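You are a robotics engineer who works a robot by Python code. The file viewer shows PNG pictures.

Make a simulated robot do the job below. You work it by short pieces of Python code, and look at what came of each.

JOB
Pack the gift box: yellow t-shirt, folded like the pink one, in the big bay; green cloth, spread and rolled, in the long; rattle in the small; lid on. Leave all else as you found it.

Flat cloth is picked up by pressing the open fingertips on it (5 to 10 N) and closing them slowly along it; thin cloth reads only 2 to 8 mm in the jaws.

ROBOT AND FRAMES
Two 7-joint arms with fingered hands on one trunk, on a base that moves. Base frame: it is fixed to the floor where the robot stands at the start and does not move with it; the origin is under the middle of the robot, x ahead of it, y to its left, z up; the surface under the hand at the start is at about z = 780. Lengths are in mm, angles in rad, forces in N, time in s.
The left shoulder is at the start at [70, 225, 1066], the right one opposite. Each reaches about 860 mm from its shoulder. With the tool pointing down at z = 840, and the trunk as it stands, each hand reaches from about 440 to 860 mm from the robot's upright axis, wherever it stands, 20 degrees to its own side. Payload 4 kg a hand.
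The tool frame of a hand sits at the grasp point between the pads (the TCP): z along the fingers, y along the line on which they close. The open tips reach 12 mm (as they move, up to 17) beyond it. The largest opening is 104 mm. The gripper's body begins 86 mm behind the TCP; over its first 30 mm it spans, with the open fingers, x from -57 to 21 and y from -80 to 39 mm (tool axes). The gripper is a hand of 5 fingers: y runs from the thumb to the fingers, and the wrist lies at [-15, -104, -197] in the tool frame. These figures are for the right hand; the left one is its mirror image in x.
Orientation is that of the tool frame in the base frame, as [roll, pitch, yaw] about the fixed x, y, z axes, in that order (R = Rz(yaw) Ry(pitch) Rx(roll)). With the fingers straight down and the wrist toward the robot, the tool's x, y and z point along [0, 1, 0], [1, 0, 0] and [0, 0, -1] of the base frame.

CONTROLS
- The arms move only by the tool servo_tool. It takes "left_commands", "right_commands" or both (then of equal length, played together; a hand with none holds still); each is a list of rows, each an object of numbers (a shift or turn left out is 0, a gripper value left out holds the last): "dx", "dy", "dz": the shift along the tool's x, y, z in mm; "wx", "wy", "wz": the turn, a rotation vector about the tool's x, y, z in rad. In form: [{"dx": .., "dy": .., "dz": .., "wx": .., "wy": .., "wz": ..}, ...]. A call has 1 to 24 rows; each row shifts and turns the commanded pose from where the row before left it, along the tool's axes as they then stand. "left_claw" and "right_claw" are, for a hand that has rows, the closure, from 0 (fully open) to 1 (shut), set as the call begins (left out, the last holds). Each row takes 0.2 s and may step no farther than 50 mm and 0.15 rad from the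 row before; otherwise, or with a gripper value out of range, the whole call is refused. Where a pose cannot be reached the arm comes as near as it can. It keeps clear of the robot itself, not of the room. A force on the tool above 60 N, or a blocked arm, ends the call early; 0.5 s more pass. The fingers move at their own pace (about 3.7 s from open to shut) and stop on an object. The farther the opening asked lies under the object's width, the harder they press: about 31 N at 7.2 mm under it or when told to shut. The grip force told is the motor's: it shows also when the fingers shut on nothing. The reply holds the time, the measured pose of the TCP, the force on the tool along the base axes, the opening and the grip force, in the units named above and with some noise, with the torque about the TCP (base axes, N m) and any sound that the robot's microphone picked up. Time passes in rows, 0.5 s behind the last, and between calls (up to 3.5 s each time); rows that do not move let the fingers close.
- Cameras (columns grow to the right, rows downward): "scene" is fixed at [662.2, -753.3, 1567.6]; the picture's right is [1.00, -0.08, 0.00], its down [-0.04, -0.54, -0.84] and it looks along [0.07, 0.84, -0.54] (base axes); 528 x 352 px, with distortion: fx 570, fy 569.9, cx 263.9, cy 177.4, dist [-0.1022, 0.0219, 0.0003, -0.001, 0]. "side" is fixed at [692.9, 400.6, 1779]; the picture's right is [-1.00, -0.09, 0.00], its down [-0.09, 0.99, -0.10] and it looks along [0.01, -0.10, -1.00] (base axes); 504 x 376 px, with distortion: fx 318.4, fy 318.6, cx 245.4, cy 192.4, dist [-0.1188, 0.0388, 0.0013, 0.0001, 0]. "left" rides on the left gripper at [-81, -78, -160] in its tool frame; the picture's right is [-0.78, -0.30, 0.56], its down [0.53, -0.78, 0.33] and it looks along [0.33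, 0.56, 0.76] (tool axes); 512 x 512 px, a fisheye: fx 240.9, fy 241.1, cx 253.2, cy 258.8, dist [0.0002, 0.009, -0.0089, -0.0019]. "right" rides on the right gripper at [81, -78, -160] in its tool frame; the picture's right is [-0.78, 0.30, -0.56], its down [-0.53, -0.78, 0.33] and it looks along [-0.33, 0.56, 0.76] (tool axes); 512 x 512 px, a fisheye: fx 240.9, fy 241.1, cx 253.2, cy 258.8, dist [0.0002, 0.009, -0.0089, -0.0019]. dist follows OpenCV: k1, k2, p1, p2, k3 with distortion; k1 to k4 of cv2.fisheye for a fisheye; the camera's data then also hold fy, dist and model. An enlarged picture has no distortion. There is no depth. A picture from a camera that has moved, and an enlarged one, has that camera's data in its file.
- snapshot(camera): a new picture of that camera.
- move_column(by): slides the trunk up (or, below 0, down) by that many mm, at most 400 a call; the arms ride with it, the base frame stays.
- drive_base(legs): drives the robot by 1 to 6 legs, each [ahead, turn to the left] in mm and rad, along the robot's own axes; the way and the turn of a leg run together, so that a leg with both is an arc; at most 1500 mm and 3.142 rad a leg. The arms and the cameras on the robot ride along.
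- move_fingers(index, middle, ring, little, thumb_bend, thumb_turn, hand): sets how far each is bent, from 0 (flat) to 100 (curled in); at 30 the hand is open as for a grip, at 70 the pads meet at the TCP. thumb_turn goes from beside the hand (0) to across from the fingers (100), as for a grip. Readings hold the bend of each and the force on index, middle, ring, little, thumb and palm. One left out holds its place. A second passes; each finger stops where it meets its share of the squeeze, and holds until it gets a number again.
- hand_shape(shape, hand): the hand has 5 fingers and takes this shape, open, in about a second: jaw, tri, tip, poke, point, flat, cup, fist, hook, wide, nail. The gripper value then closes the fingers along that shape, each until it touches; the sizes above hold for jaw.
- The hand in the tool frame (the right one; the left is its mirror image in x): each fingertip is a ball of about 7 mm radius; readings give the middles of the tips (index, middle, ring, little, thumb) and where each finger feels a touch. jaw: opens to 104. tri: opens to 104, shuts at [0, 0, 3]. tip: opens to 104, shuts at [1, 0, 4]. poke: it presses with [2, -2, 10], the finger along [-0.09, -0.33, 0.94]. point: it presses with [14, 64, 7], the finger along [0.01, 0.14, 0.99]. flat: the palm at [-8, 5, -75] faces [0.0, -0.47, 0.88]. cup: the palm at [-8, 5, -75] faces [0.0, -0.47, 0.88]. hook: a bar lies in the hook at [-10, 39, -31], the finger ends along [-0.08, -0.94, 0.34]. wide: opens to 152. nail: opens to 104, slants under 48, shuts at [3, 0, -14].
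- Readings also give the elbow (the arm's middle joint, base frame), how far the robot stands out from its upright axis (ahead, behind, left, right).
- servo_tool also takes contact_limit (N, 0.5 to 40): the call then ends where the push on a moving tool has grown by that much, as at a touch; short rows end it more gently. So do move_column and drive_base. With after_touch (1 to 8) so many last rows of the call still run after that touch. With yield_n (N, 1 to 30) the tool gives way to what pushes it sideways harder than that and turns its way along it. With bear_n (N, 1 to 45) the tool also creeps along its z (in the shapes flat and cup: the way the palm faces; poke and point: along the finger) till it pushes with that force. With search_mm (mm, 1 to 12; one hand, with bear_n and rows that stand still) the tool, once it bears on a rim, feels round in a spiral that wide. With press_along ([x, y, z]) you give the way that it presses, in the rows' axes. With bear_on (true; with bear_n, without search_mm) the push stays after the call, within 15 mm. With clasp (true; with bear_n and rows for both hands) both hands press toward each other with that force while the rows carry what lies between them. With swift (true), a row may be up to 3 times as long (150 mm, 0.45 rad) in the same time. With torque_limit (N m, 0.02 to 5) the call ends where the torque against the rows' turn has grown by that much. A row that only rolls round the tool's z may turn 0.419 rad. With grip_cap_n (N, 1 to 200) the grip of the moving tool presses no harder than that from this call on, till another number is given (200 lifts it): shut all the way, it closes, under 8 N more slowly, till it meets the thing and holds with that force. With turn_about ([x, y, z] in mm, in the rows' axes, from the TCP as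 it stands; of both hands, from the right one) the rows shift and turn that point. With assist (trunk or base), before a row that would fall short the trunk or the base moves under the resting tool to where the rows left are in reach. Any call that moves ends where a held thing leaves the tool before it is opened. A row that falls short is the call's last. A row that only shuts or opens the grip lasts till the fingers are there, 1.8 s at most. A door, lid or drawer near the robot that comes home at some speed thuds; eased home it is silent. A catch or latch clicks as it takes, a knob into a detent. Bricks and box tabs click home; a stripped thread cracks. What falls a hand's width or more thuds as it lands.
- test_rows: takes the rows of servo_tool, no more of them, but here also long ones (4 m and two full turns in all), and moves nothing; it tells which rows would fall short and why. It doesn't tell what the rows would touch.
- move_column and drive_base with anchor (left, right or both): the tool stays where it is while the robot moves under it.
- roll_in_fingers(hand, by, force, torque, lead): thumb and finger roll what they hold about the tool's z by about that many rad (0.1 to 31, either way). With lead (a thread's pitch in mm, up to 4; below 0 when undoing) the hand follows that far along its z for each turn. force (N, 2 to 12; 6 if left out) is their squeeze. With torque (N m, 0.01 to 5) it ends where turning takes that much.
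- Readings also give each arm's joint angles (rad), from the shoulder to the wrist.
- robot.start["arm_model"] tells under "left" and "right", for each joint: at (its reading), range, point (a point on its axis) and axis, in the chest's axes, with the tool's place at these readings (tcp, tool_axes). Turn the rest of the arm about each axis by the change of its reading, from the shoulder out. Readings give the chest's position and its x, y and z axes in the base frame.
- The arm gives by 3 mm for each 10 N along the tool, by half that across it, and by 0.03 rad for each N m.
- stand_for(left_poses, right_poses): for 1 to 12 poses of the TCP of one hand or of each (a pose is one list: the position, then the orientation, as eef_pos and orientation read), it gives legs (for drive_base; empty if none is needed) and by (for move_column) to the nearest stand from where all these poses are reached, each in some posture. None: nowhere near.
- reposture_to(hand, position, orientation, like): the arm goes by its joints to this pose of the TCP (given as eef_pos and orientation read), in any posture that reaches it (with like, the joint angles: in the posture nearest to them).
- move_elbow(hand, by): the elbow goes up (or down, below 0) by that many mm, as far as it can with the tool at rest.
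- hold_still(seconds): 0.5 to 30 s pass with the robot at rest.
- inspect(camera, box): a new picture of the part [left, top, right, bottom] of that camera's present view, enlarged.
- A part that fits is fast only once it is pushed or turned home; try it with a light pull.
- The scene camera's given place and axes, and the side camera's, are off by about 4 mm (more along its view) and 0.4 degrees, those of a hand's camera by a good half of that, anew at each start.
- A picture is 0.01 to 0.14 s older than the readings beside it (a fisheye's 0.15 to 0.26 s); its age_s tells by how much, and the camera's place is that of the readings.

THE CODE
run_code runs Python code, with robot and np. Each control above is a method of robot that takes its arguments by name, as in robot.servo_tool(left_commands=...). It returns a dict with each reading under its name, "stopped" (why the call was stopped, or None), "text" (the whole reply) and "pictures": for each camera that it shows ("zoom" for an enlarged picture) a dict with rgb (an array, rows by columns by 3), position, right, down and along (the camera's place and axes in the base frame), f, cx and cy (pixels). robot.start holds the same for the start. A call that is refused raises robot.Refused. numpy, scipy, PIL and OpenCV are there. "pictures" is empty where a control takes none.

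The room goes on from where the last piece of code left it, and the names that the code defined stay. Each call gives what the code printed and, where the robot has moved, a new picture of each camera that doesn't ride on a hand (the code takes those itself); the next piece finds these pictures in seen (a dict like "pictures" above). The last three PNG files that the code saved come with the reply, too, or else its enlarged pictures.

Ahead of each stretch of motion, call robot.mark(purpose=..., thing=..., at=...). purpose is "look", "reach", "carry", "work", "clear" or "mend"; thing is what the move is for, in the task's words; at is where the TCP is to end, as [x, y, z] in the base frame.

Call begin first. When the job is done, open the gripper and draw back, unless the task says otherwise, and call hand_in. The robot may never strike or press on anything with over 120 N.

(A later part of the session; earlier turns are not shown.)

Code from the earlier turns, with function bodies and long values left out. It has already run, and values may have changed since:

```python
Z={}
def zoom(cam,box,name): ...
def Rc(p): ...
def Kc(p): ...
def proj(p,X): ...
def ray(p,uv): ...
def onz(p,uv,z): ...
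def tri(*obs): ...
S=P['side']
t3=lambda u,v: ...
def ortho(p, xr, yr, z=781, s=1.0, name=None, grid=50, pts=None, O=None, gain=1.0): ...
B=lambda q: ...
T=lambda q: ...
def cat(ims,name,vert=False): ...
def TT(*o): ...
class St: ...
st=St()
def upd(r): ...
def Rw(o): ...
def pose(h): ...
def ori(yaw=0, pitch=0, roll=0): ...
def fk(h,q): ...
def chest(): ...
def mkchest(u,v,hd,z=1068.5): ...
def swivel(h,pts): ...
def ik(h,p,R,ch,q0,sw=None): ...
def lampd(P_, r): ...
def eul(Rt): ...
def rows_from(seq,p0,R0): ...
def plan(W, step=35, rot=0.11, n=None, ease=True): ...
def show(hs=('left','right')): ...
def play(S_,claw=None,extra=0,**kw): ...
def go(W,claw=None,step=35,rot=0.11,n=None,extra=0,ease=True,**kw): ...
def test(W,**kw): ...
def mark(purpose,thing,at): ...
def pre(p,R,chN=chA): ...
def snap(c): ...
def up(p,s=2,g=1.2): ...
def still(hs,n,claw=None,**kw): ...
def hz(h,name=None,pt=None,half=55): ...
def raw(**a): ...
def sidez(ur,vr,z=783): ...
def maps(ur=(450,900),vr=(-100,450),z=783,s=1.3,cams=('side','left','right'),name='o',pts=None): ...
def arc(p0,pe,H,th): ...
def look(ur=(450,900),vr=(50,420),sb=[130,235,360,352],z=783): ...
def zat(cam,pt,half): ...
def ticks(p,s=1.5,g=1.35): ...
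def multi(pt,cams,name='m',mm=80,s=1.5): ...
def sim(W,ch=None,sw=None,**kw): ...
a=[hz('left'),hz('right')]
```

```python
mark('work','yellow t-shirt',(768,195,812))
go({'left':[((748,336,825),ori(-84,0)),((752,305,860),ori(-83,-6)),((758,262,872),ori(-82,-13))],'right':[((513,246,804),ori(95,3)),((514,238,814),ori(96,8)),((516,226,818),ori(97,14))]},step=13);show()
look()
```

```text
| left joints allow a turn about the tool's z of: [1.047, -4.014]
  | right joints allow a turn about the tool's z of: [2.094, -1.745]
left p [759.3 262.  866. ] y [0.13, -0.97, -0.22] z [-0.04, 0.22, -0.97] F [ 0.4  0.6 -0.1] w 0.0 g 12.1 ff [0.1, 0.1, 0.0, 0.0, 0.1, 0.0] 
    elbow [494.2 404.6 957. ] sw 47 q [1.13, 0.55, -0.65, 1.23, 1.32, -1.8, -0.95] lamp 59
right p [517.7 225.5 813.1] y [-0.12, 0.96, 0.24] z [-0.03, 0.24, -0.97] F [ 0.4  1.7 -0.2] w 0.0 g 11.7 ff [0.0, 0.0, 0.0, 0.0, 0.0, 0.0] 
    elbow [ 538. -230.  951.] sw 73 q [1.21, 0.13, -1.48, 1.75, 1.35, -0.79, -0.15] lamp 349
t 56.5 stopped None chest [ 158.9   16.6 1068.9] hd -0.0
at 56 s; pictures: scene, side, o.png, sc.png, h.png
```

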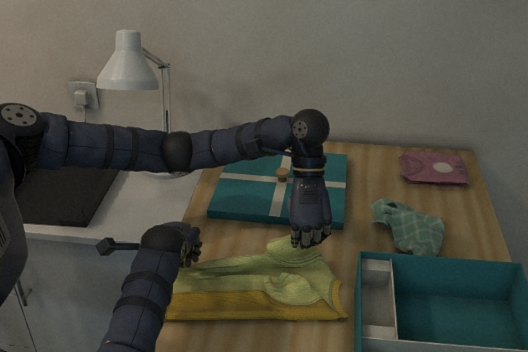

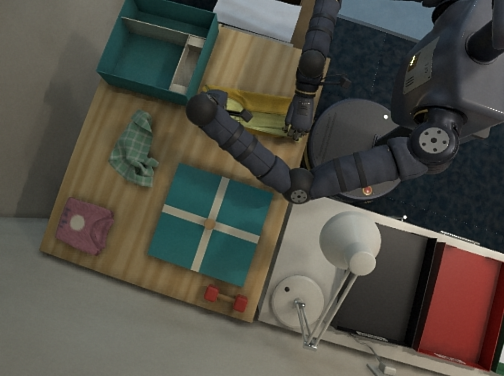

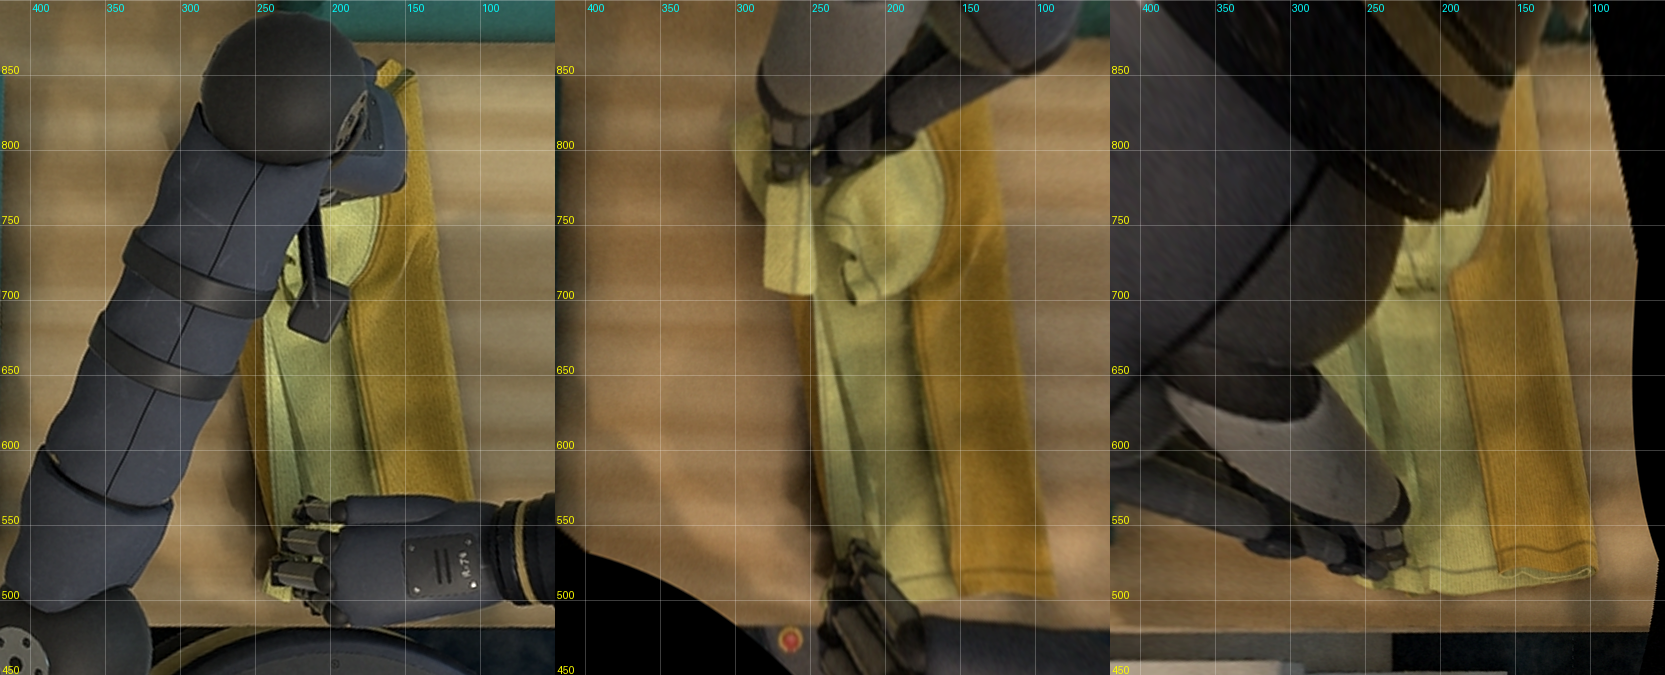

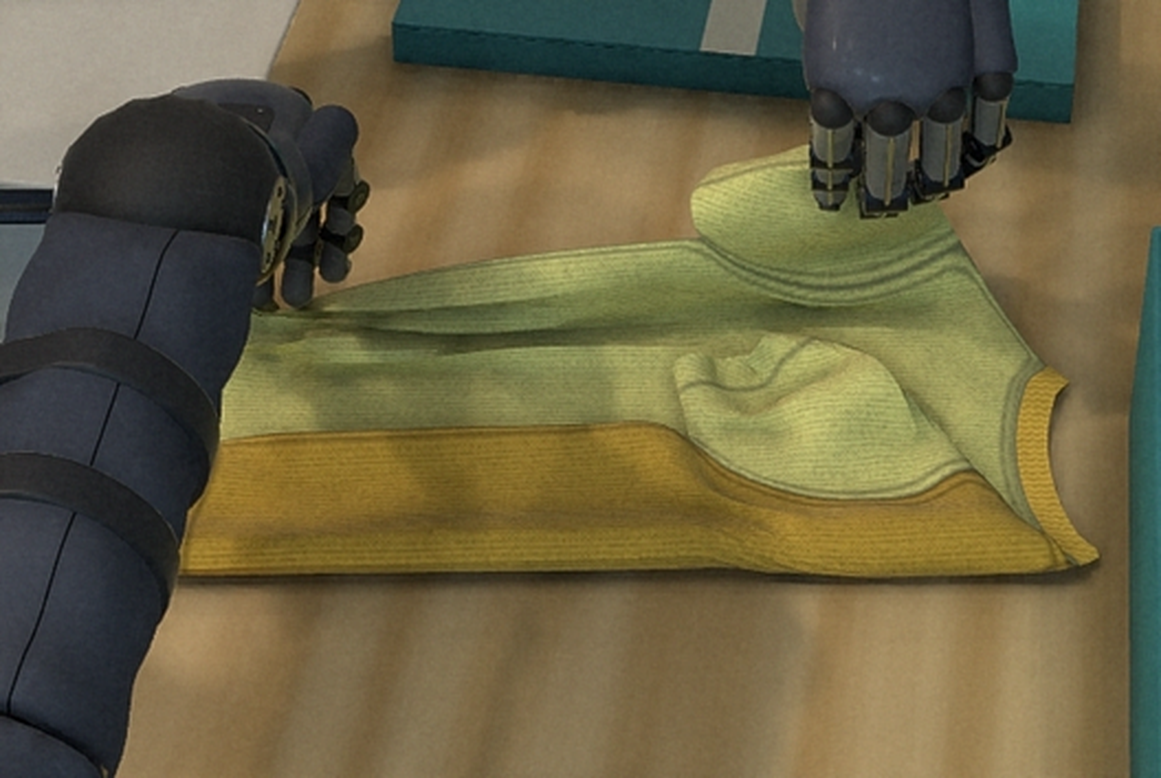

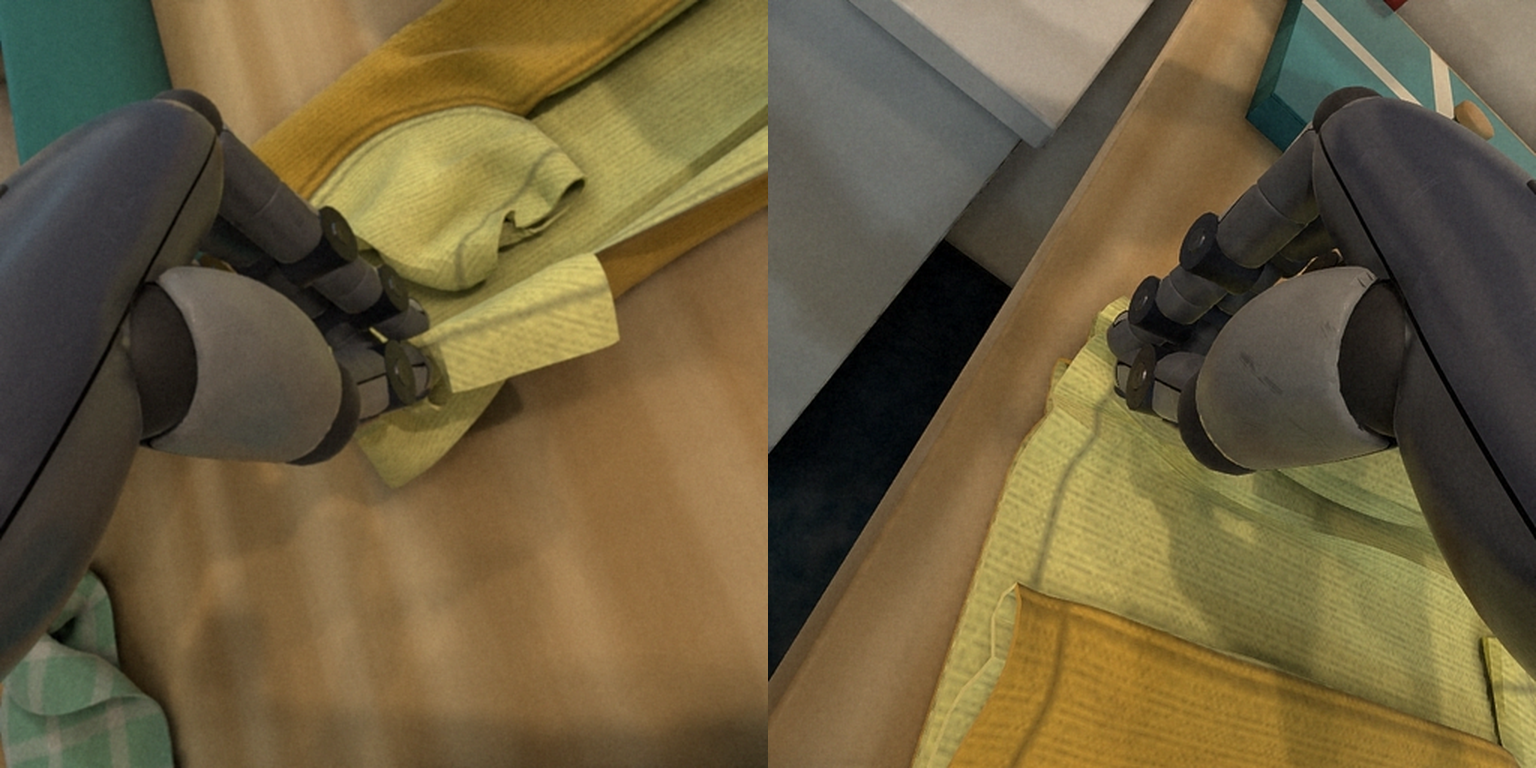

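```python
mark('work','yellow t-shirt',(768,195,815))
go({'left':[((763,228,860),ori(-82,-18)),((767,203,838),ori(-82,-22)),((768,196,818),ori(-82,-25))],'right':[((518,216,814),ori(97,17)),((519,207,809),ori(97,20)),((520,203,804),ori(97,22))]},step=14);show()
look()
```

```text
| left joints allow a turn about the tool's z of: [0.873, -1.92]
  | right joints allow a turn about the tool's z of: [1.92, -2.967]
left p [768.8 195.9 817.7] y [0.13, -0.9, -0.42] z [-0.06, 0.42, -0.91] F [-0.8  1.1  1.5] w 0.0 g 12.0 ff [0.0, 0.0, 0.0, 0.0, 0.1, 0.0] 
    elbow [519.3 348.6 950. ] sw 51 q [1.15, 0.38, -0.83, 1.18, 1.12, -1.76, -0.84] lamp 93
right p [519.4 203.  803.9] y [-0.11, 0.92, 0.37] z [-0.04, 0.37, -0.93] F [1.4 1.2 1. ] w 0.0 g 12.2 ff [0.0, 0.0, 0.1, 0.0, 0.0, 0.0] 
    elbow [ 520.4 -272.6  924. ] sw 70 q [1.11, 0.26, -1.46, 1.82, 1.37, -0.66, -0.28] lamp 397
t 58.6 stopped None chest [ 158.9   16.6 1068.9] hd -0.0
at 59 s; pictures: scene, side, o.png, sc.png, h.png
```

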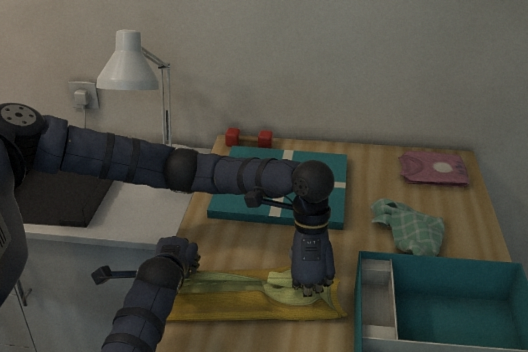

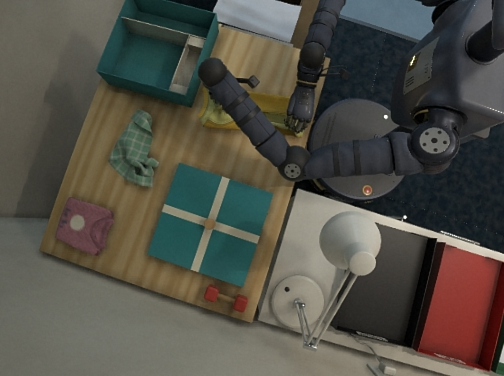

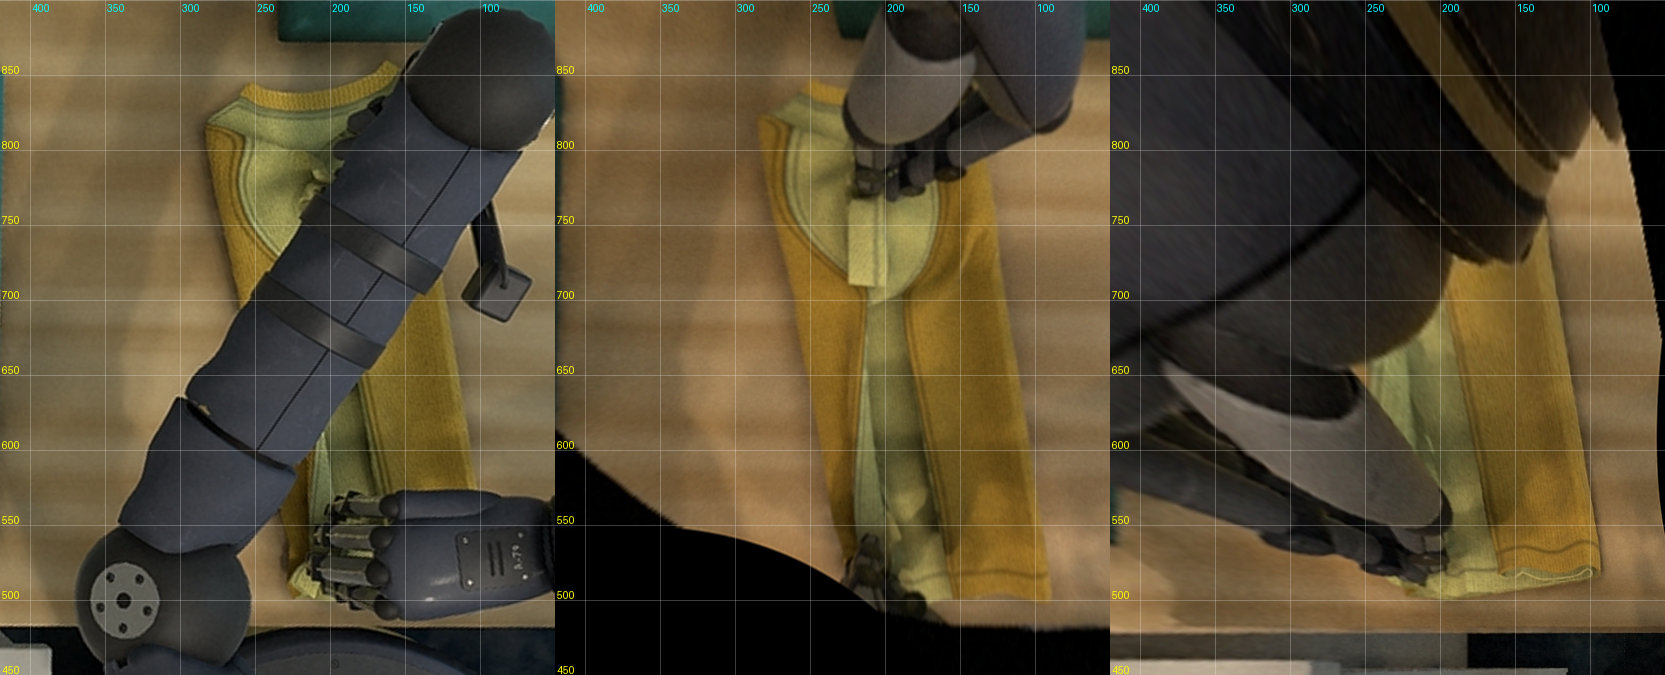

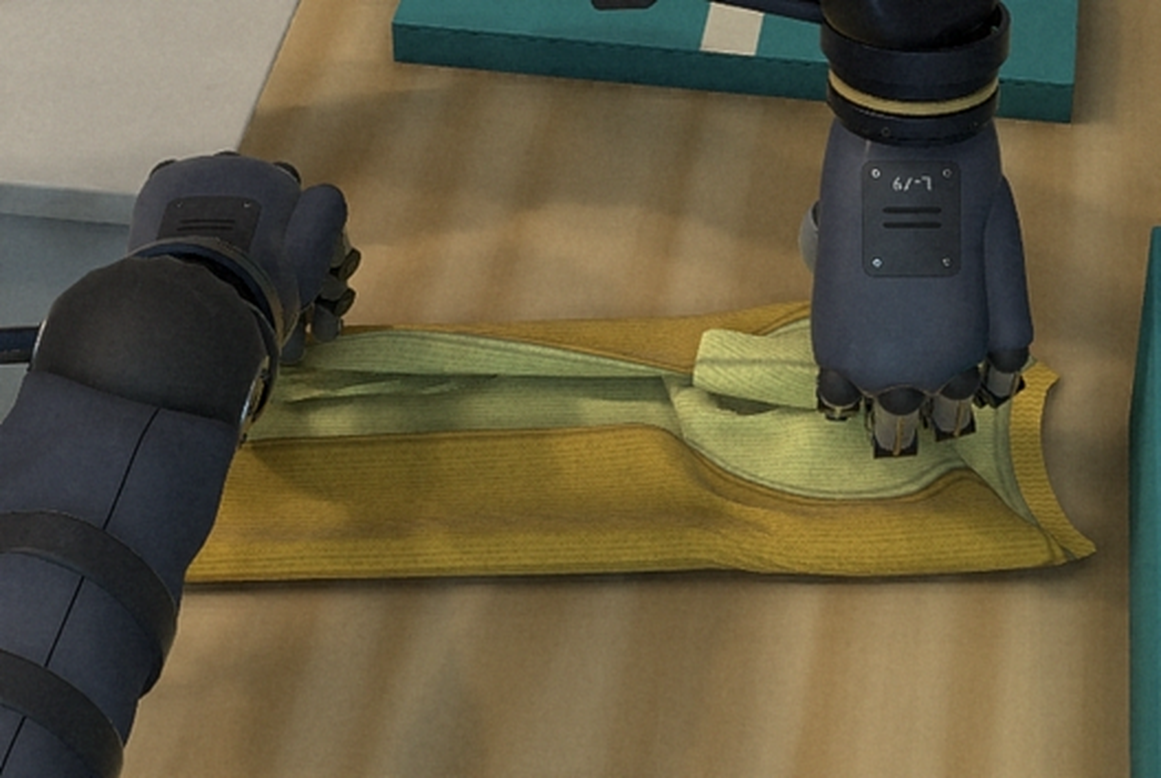

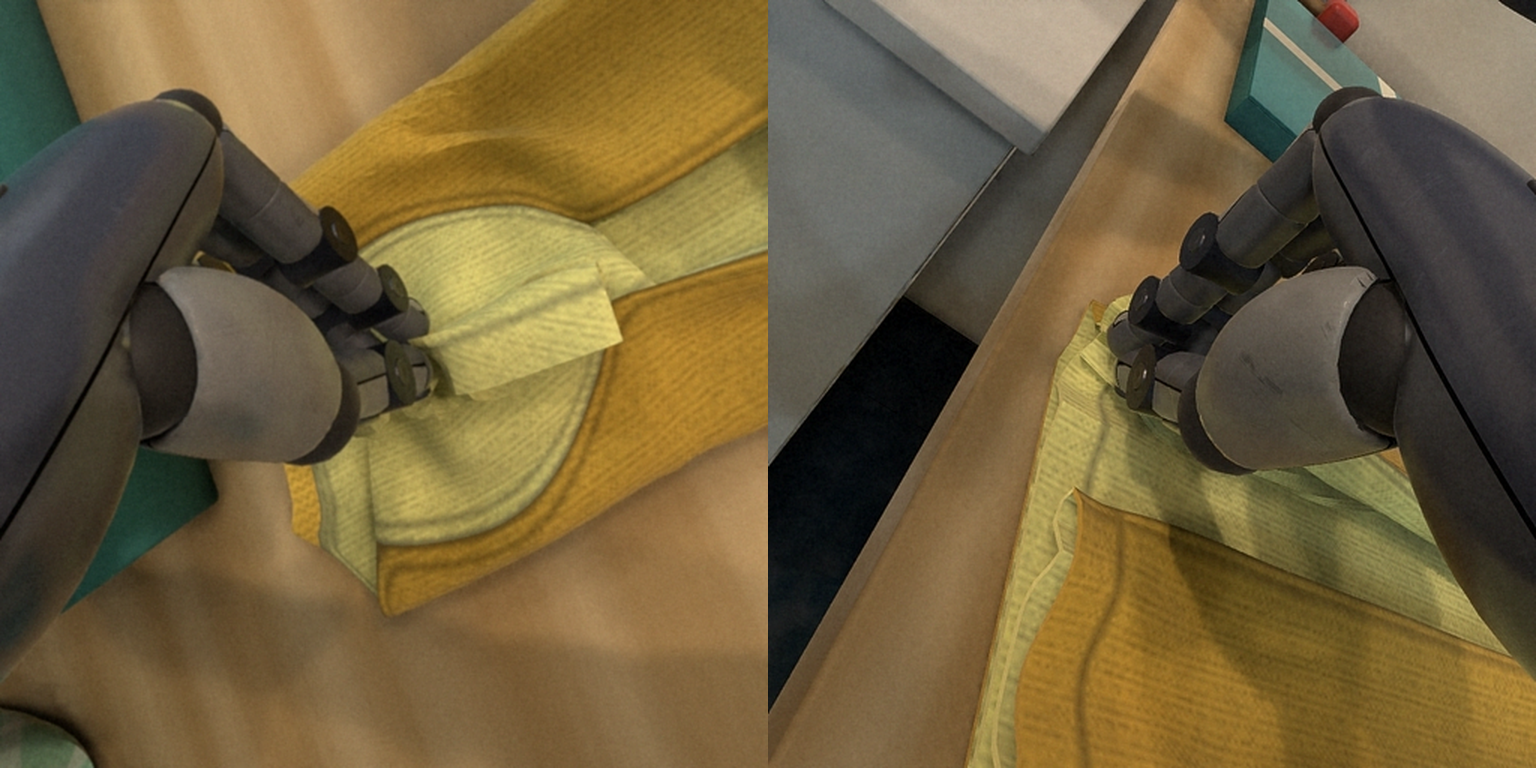

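```python
mark('clear','yellow t-shirt',(775,150,860))
go({'left':[((768,194,819),ori(-82,-25))],'right':[((520,197,806),ori(97,20))]},n=3,claw={'left':0.8,'right':0.8})
go({'left':[((771,172,826),ori(-82,-18)),((772,150,855),ori(-75,-8))],'right':[((522,175,813),ori(97,12)),((526,150,842),ori(90,4))]},step=12);show()
look()
```

```text
| left joints allow a turn about the tool's z of: [0.873, -1.92]
  | right joints allow a turn about the tool's z of: [1.92, -2.967]
  | left joints allow a turn about the tool's z of: [1.047, -3.491]
  | right joints allow a turn about the tool's z of: [2.618, -2.618]
left p [772.2 149.9 855.6] y [0.26, -0.96, -0.14] z [-0.03, 0.14, -0.99] F [ 0.2 -0.5  0.1] w 21.9 g 0.0 ff [0.0, 0.0, 0.1, 0.1, 0.0, 0.1] 
    elbow [511.2 353.  935.9] sw 43 q [1.09, 0.38, -0.66, 1.28, 1.22, -1.65, -0.7] lamp 94
right p [525.4 150.3 842.4] y [-0.0, 1.0, 0.07] z [0.0, 0.07, -1.0] F [-0.9  0.2 -1.6] w 22.6 g 0.0 ff [0.1, 0.1, 0.1, 0.0, 0.0, 0.1] 
    elbow [ 544.5 -275.6  993. ] sw 78 q [1.34, 0.26, -1.46, 1.94, 1.32, -0.99, 0.09] lamp 380
t 61.5 stopped None chest [ 158.8   16.6 1068.9] hd -0.0
at 61 s; pictures: scene, side, o.png, sc.png, h.png
```

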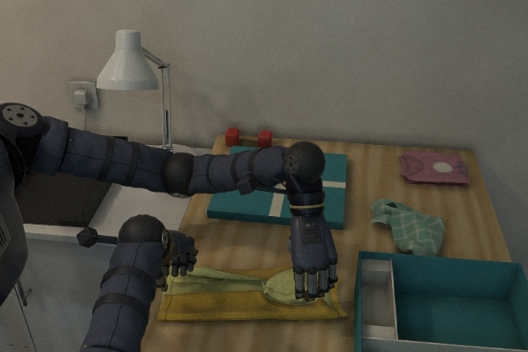

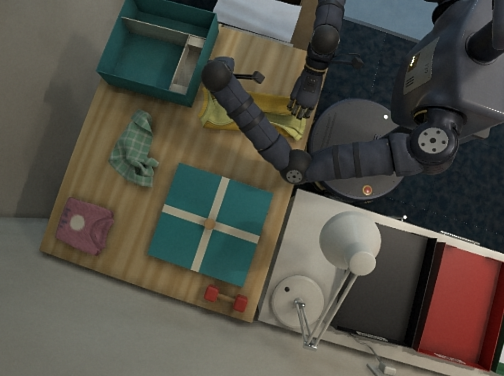

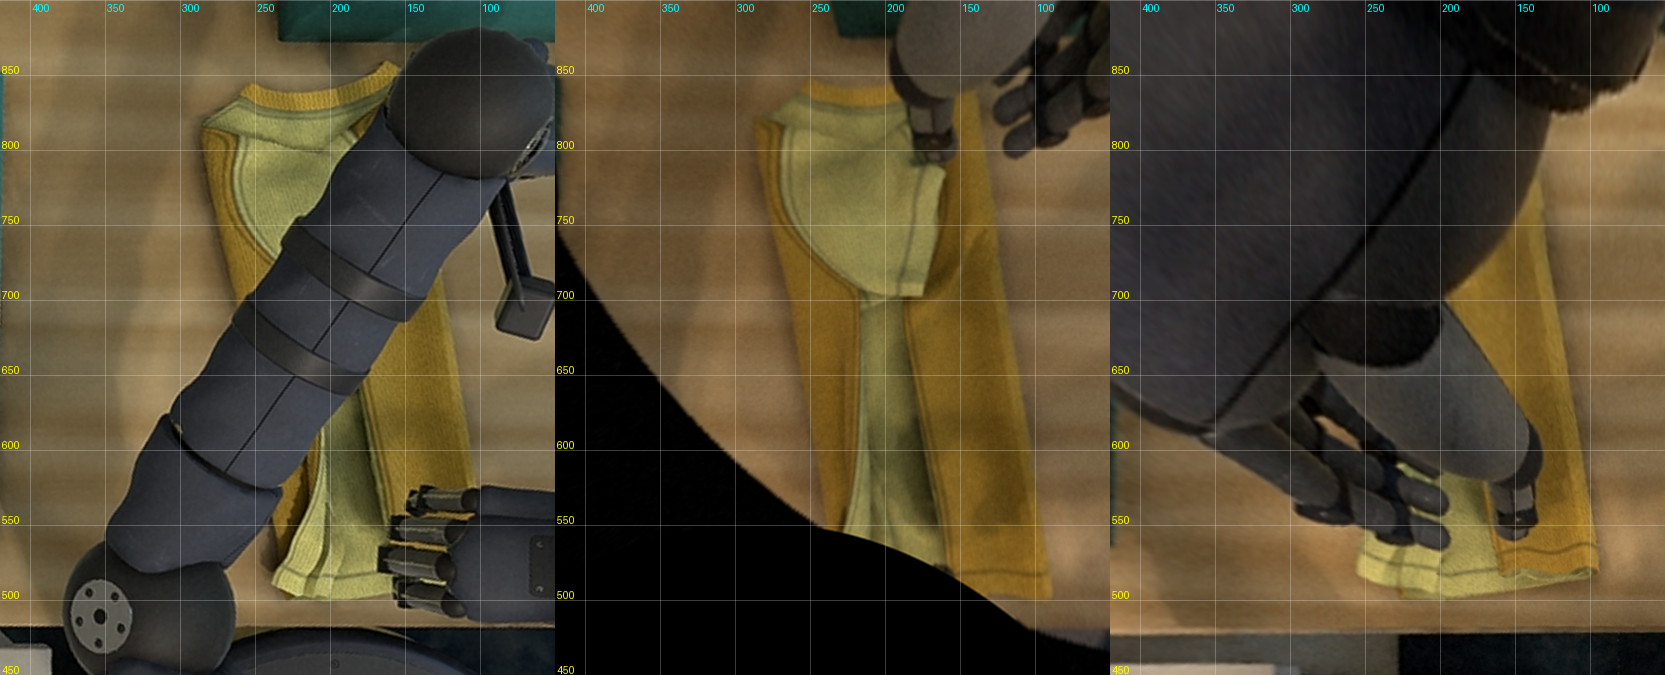

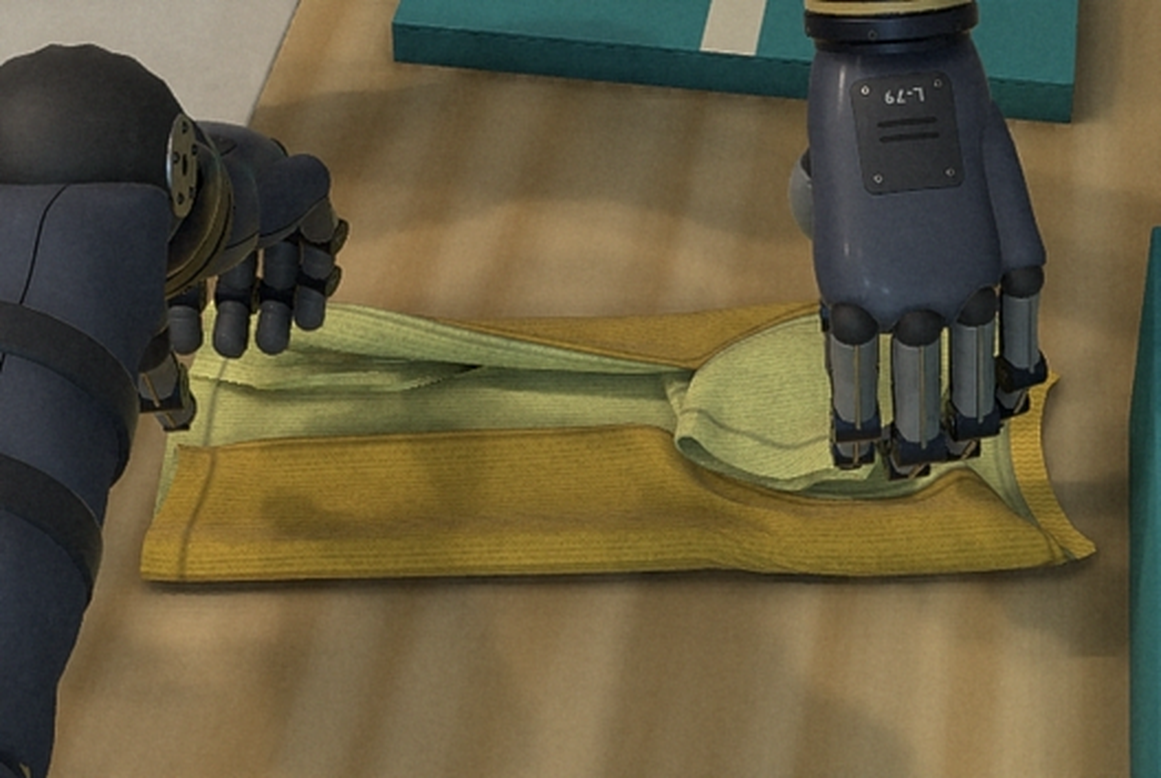

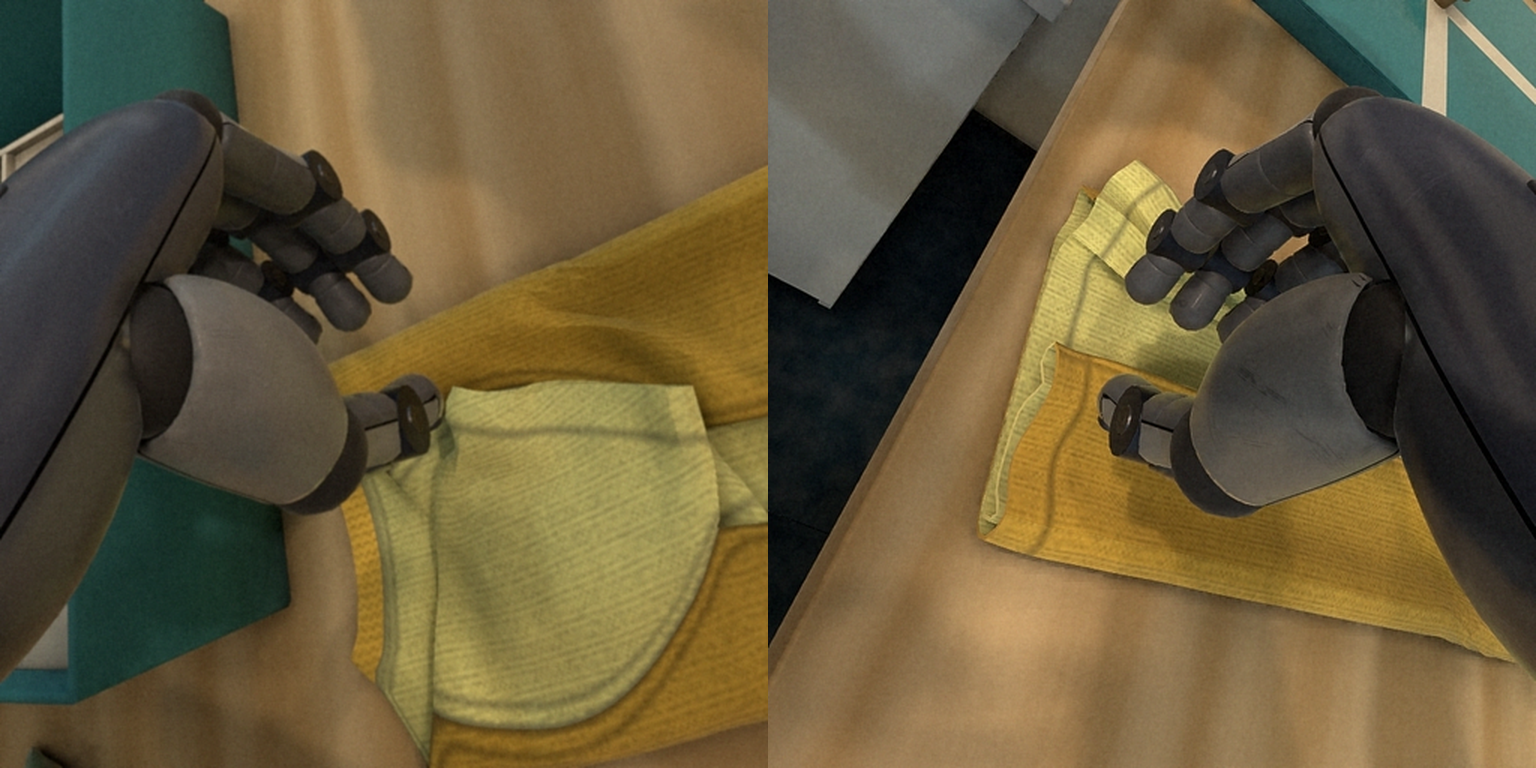

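```python
multi((530,215,795),['right','side'],mm=60);multi((560,215,795),['scene'],'m2',mm=90)
```

```text
at 61 s; pictures: m.png, m2.png
```

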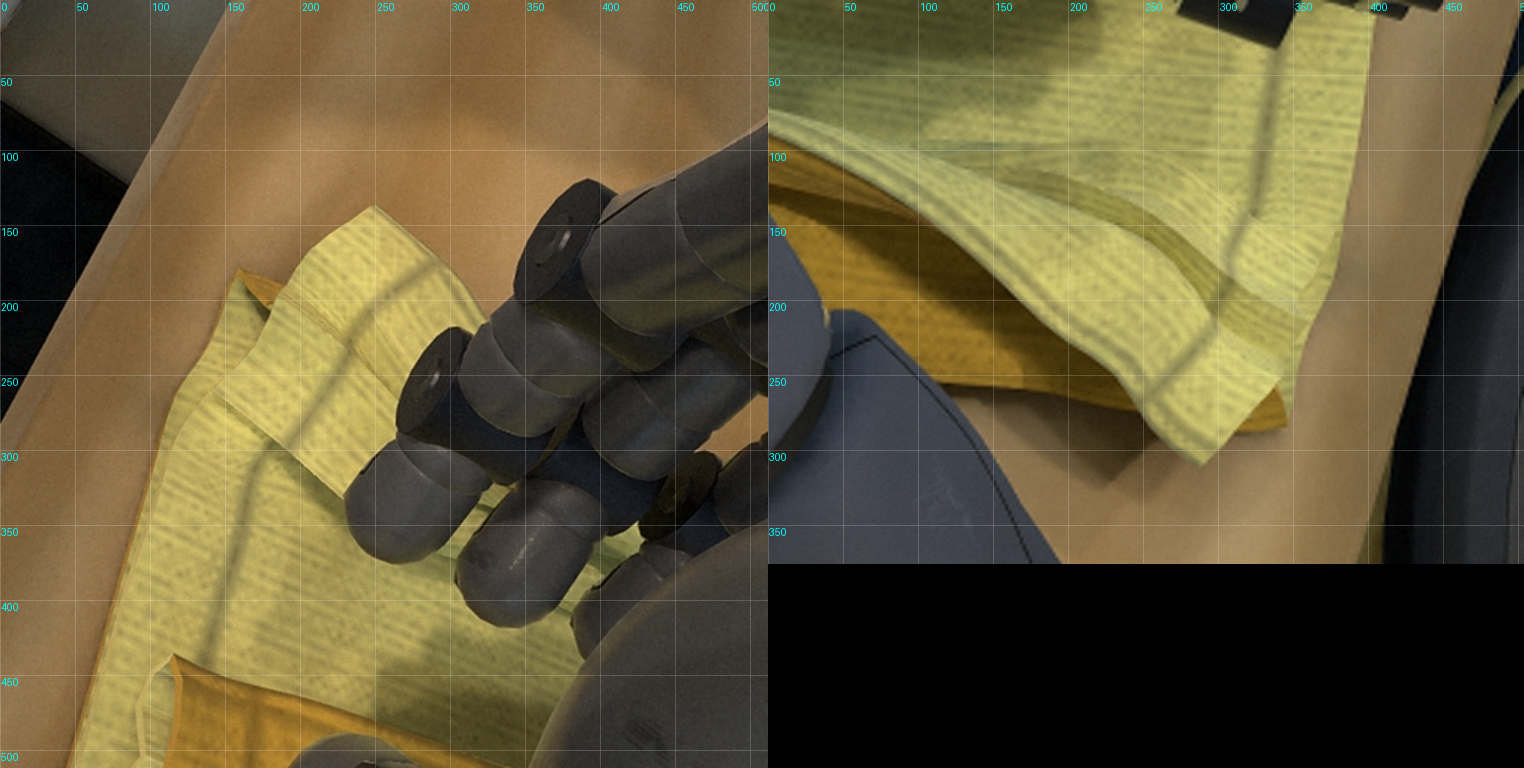

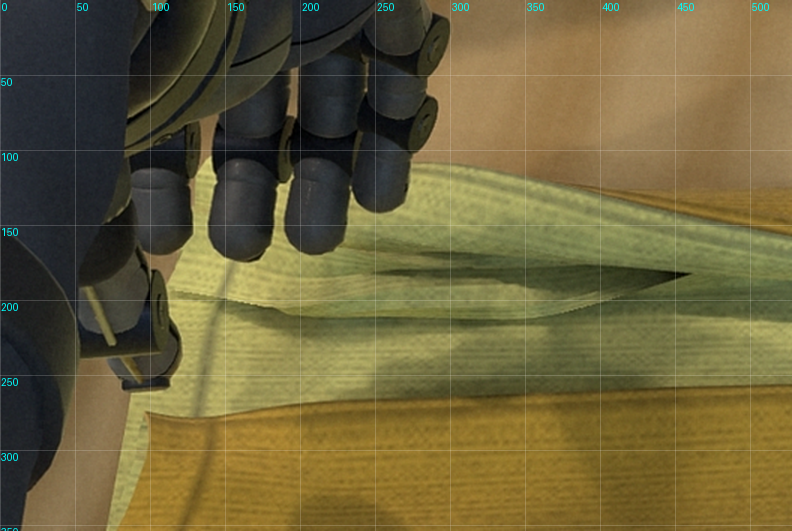

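```python
r_,s_=Z['right'],Z['side']
print('tail',TT((r_,(249,137)),(s_,(289,310))))
print('fold',TT((r_,(160,180)),(s_,(346,285))))
print('seam',TT((r_,(290,174)),(s_,(255,265))))
print('mid',TT((r_,(192,188)),(s_,(343,247))))
print('inner',TT((r_,(143,262)),(s_,(358,195))))
```

```text
tail (array([513., 244., 797.]), array([1.5, 1.5]))
fold (array([501., 229., 781.]), array([1.9, 1.9]))
seam (array([525., 237., 802.]), array([1.8, 1.8]))
mid (array([505., 223., 792.]), array([2.2, 2.2]))
inner (array([505., 206., 780.]), array([2.7, 2.7]))
at 61 s; pictures: none, as the robot has not moved
```

```python
mark('work','yellow t-shirt',(533,178,816))
go({'right':[((523,240,840),ori(95,-4)),((522,272,822),ori(98,-8)),((522,268,799),ori(98,-10))]},claw={'right':0.93},step=25)
go({'right':[((524,248,801),ori(98,-10)),((527,224,807),ori(98,-10)),((531,196,807),ori(98,-8)),((536,176,818),ori(95,-5)),((545,160,848),ori(85,0))]},step=12);show()
look()
```

```text
| right joints allow a turn about the tool's z of: [1.047, -0.524]
  | right joints allow a turn about the tool's z of: [2.269, -2.094]
left p [772.3 150.  855.3] y [0.26, -0.96, -0.14] z [-0.03, 0.14, -0.99] F [ 0.6 -1.2  0.2] w 21.9 g 0.0 ff [0.0, 0.1, 0.0, 0.0, 0.0, 0.0] 
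    elbow [511.2 353.  936. ] sw 43 q [1.09, 0.38, -0.66, 1.28, 1.22, -1.65, -0.7] lamp 94
right p [545.2 160.3 848.6] y [0.08, 1.0, -0.01] z [0.0, -0.01, -1.0] F [-1.5  1.7  0.3] w 7.8 g 0.1 ff [0.0, 0.0, 0.0, 0.1, 0.1, 0.0] 
    elbow [ 552.2 -253.6 1014. ] sw 81 q [1.41, 0.2, -1.48, 1.85, 1.33, -1.04, 0.17] lamp 361
t 66.3 stopped None chest [ 158.9   16.7 1069. ] hd -0.0
at 66 s; pictures: scene, side, o.png, sc.png, h.png
```

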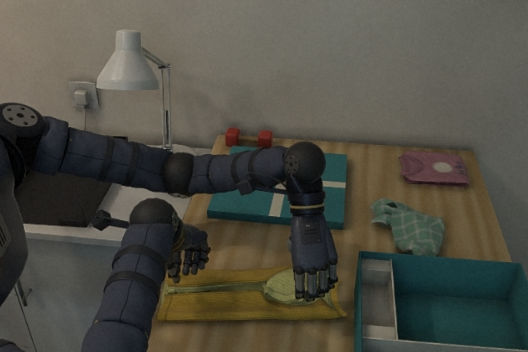

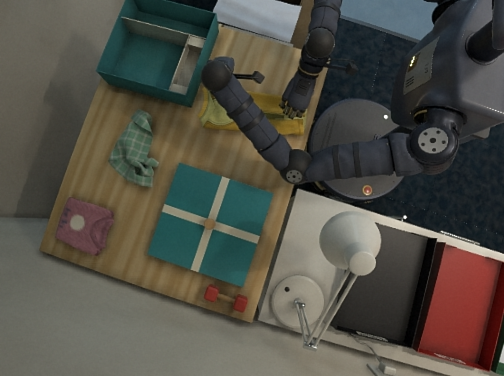

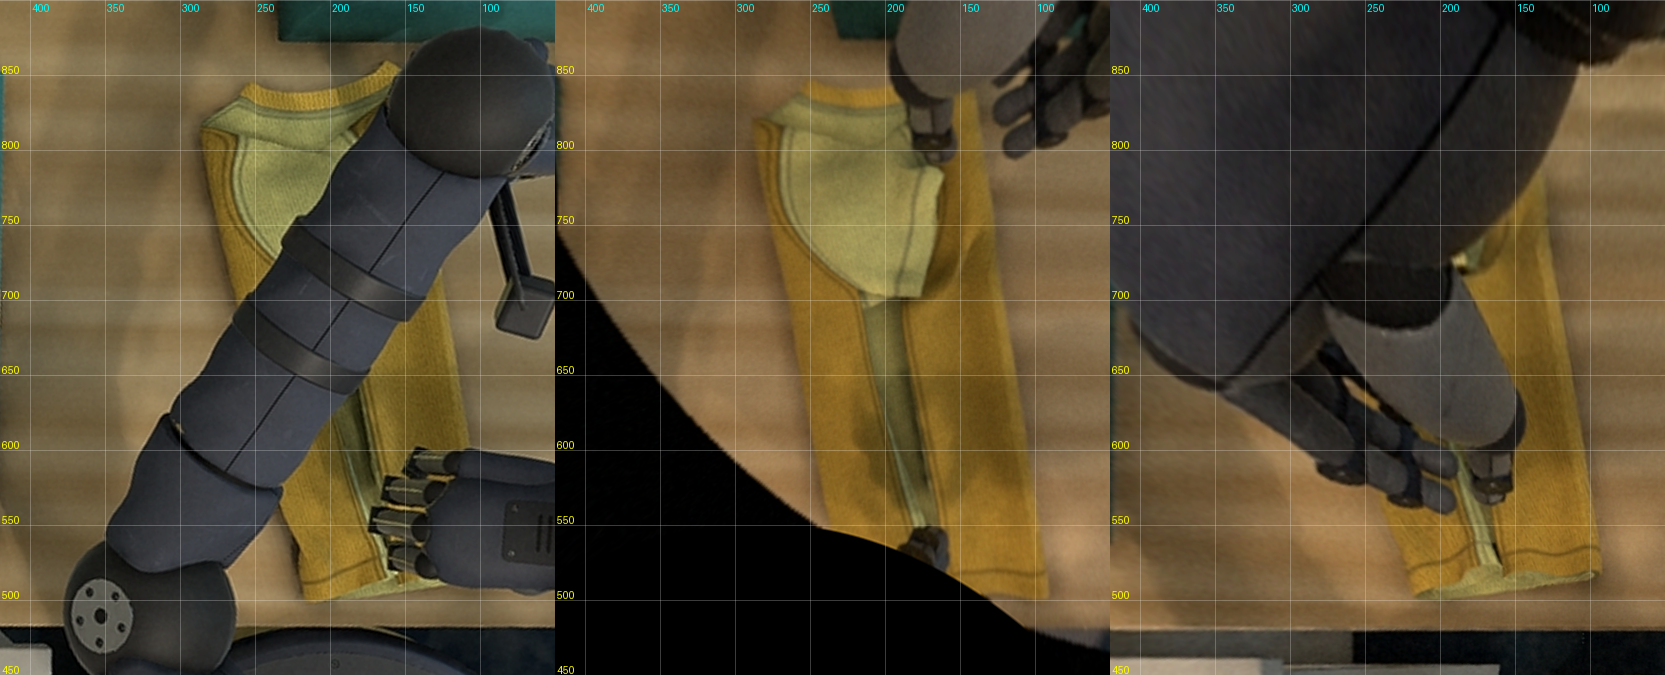

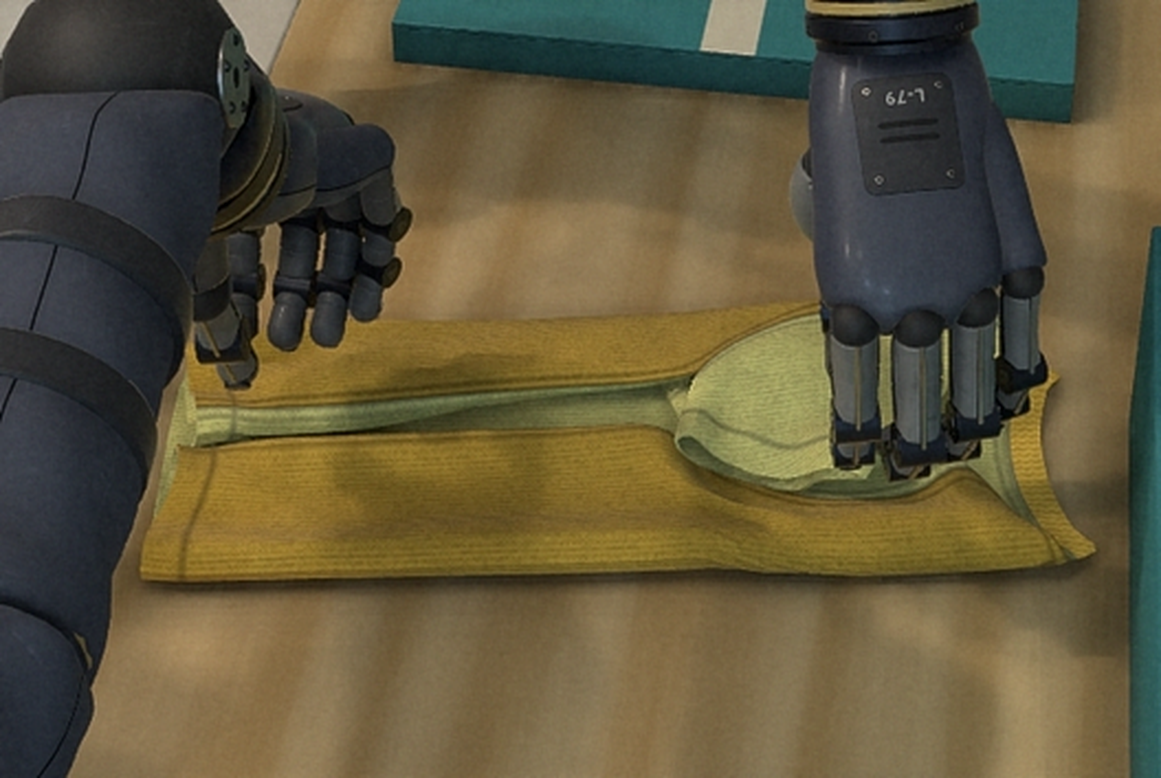

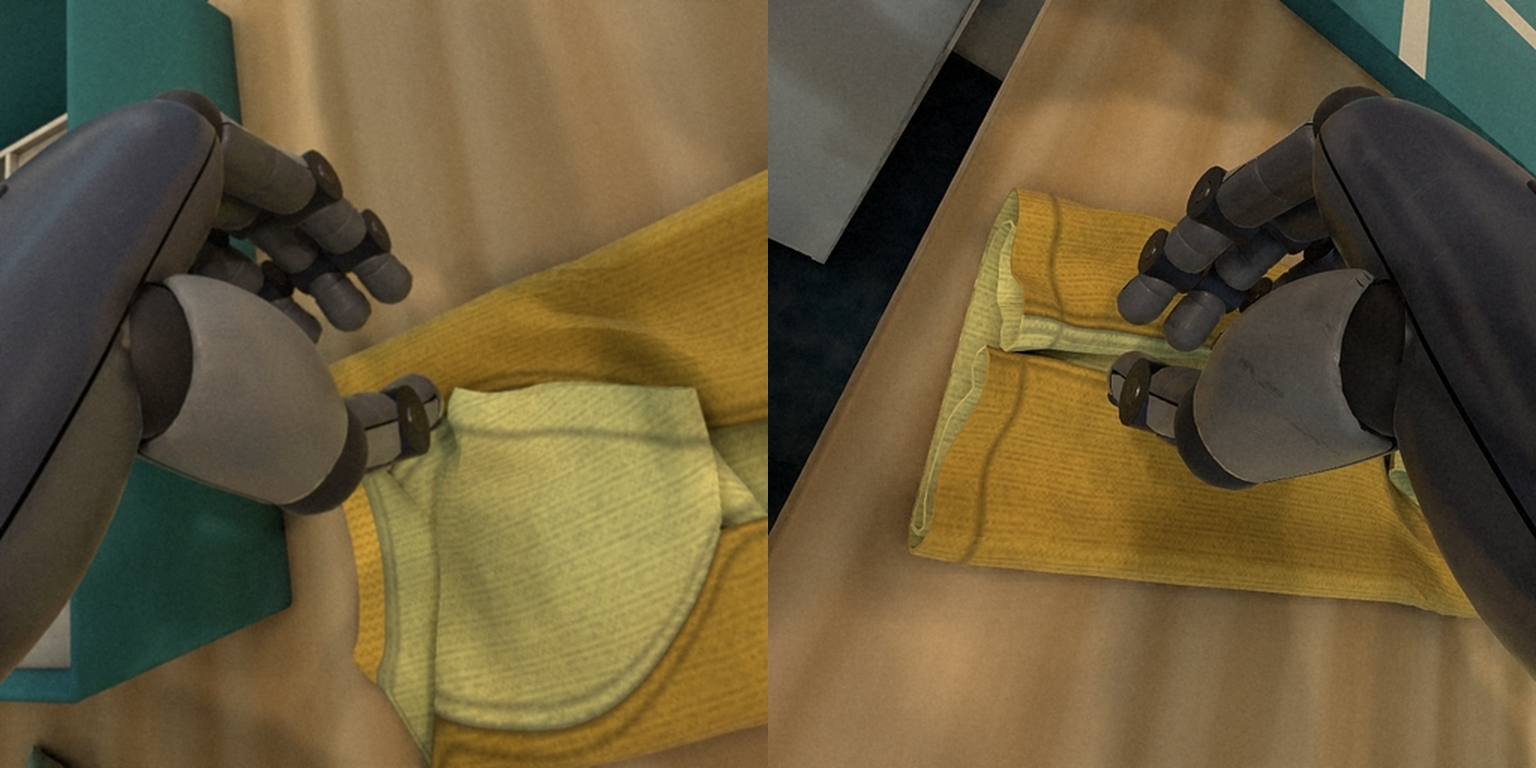

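```python
print([T(onz(S,uv,1150)) for uv in [(392,100),(410,45)]])
mark('work','yellow t-shirt',(532,163,797))
go({'left':[((750,200,872),ori(-70,0)),((690,310,875),ori(-55,0))],'right':[((558,166,826),ori(92,2)),((562,168,802),ori(97,2))]},claw={'right':0.62},step=30)
still(['right'],4,bear_n=3);show()
zr=pose('right')[0][2]
go({'right':[((531,163.5,zr),ori(97,2))]},step=7,bear_n=3);show(['right'])
maps((430,900),(50,420),s=1.5)
```

```text
[array([ 375.3,  197.2, 1150. ]), array([ 364.,   58., 1150.])]
  | left joints allow a turn about the tool's z of: [2.618, -3.491]
  | right joints allow a turn about the tool's z of: [2.618, -1.745]
left p [689.8 309.7 874.7] y [0.57, -0.82, -0.0] z [-0.0, 0.0, -1.0] F [ 0.7  0.6 -0.5] w 21.9 g 0.1 ff [0.1, 0.0, 0.0, 0.1, 0.1, 0.0] 
    elbow [388.2 485.5 910. ] sw 47 q [0.71, 0.85, -0.29, 1.74, 1.39, -1.58, -0.48] lamp 50
right p [562.4 168.4 800.5] y [-0.11, 0.99, 0.04] z [-0.0, 0.04, -1.0] F [-1.1  0.8  1.5] w 40.0 g 0.2 ff [0.1, 0.1, 0.1, 0.0, 0.0, 0.1] 
    elbow [ 544.8 -248.   978. ] sw 77 q [1.29, 0.18, -1.49, 1.69, 1.45, -0.96, -0.24] lamp 381
t 69.2 stopped None chest [ 158.9   16.7 1069. ] hd -0.0
  | right joints allow a turn about the tool's z of: [2.443, -1.92]
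right p [530.8 163.3 797.4] y [-0.12, 0.99, 0.04] z [-0.0, 0.04, -1.0] F [1.7 1.2 1.1] w 40.0 g 0.0 ff [0.0, 0.1, 0.1, 0.0, 0.0, 0.0] 
    elbow [ 542.4 -255.7  974. ] sw 77 q [1.28, 0.2, -1.51, 1.8, 1.38, -0.96, -0.14] lamp 372
t 70.8 stopped None chest [ 158.8   16.7 1069. ] hd -0.0
at 71 s; pictures: scene, side, o.png
```

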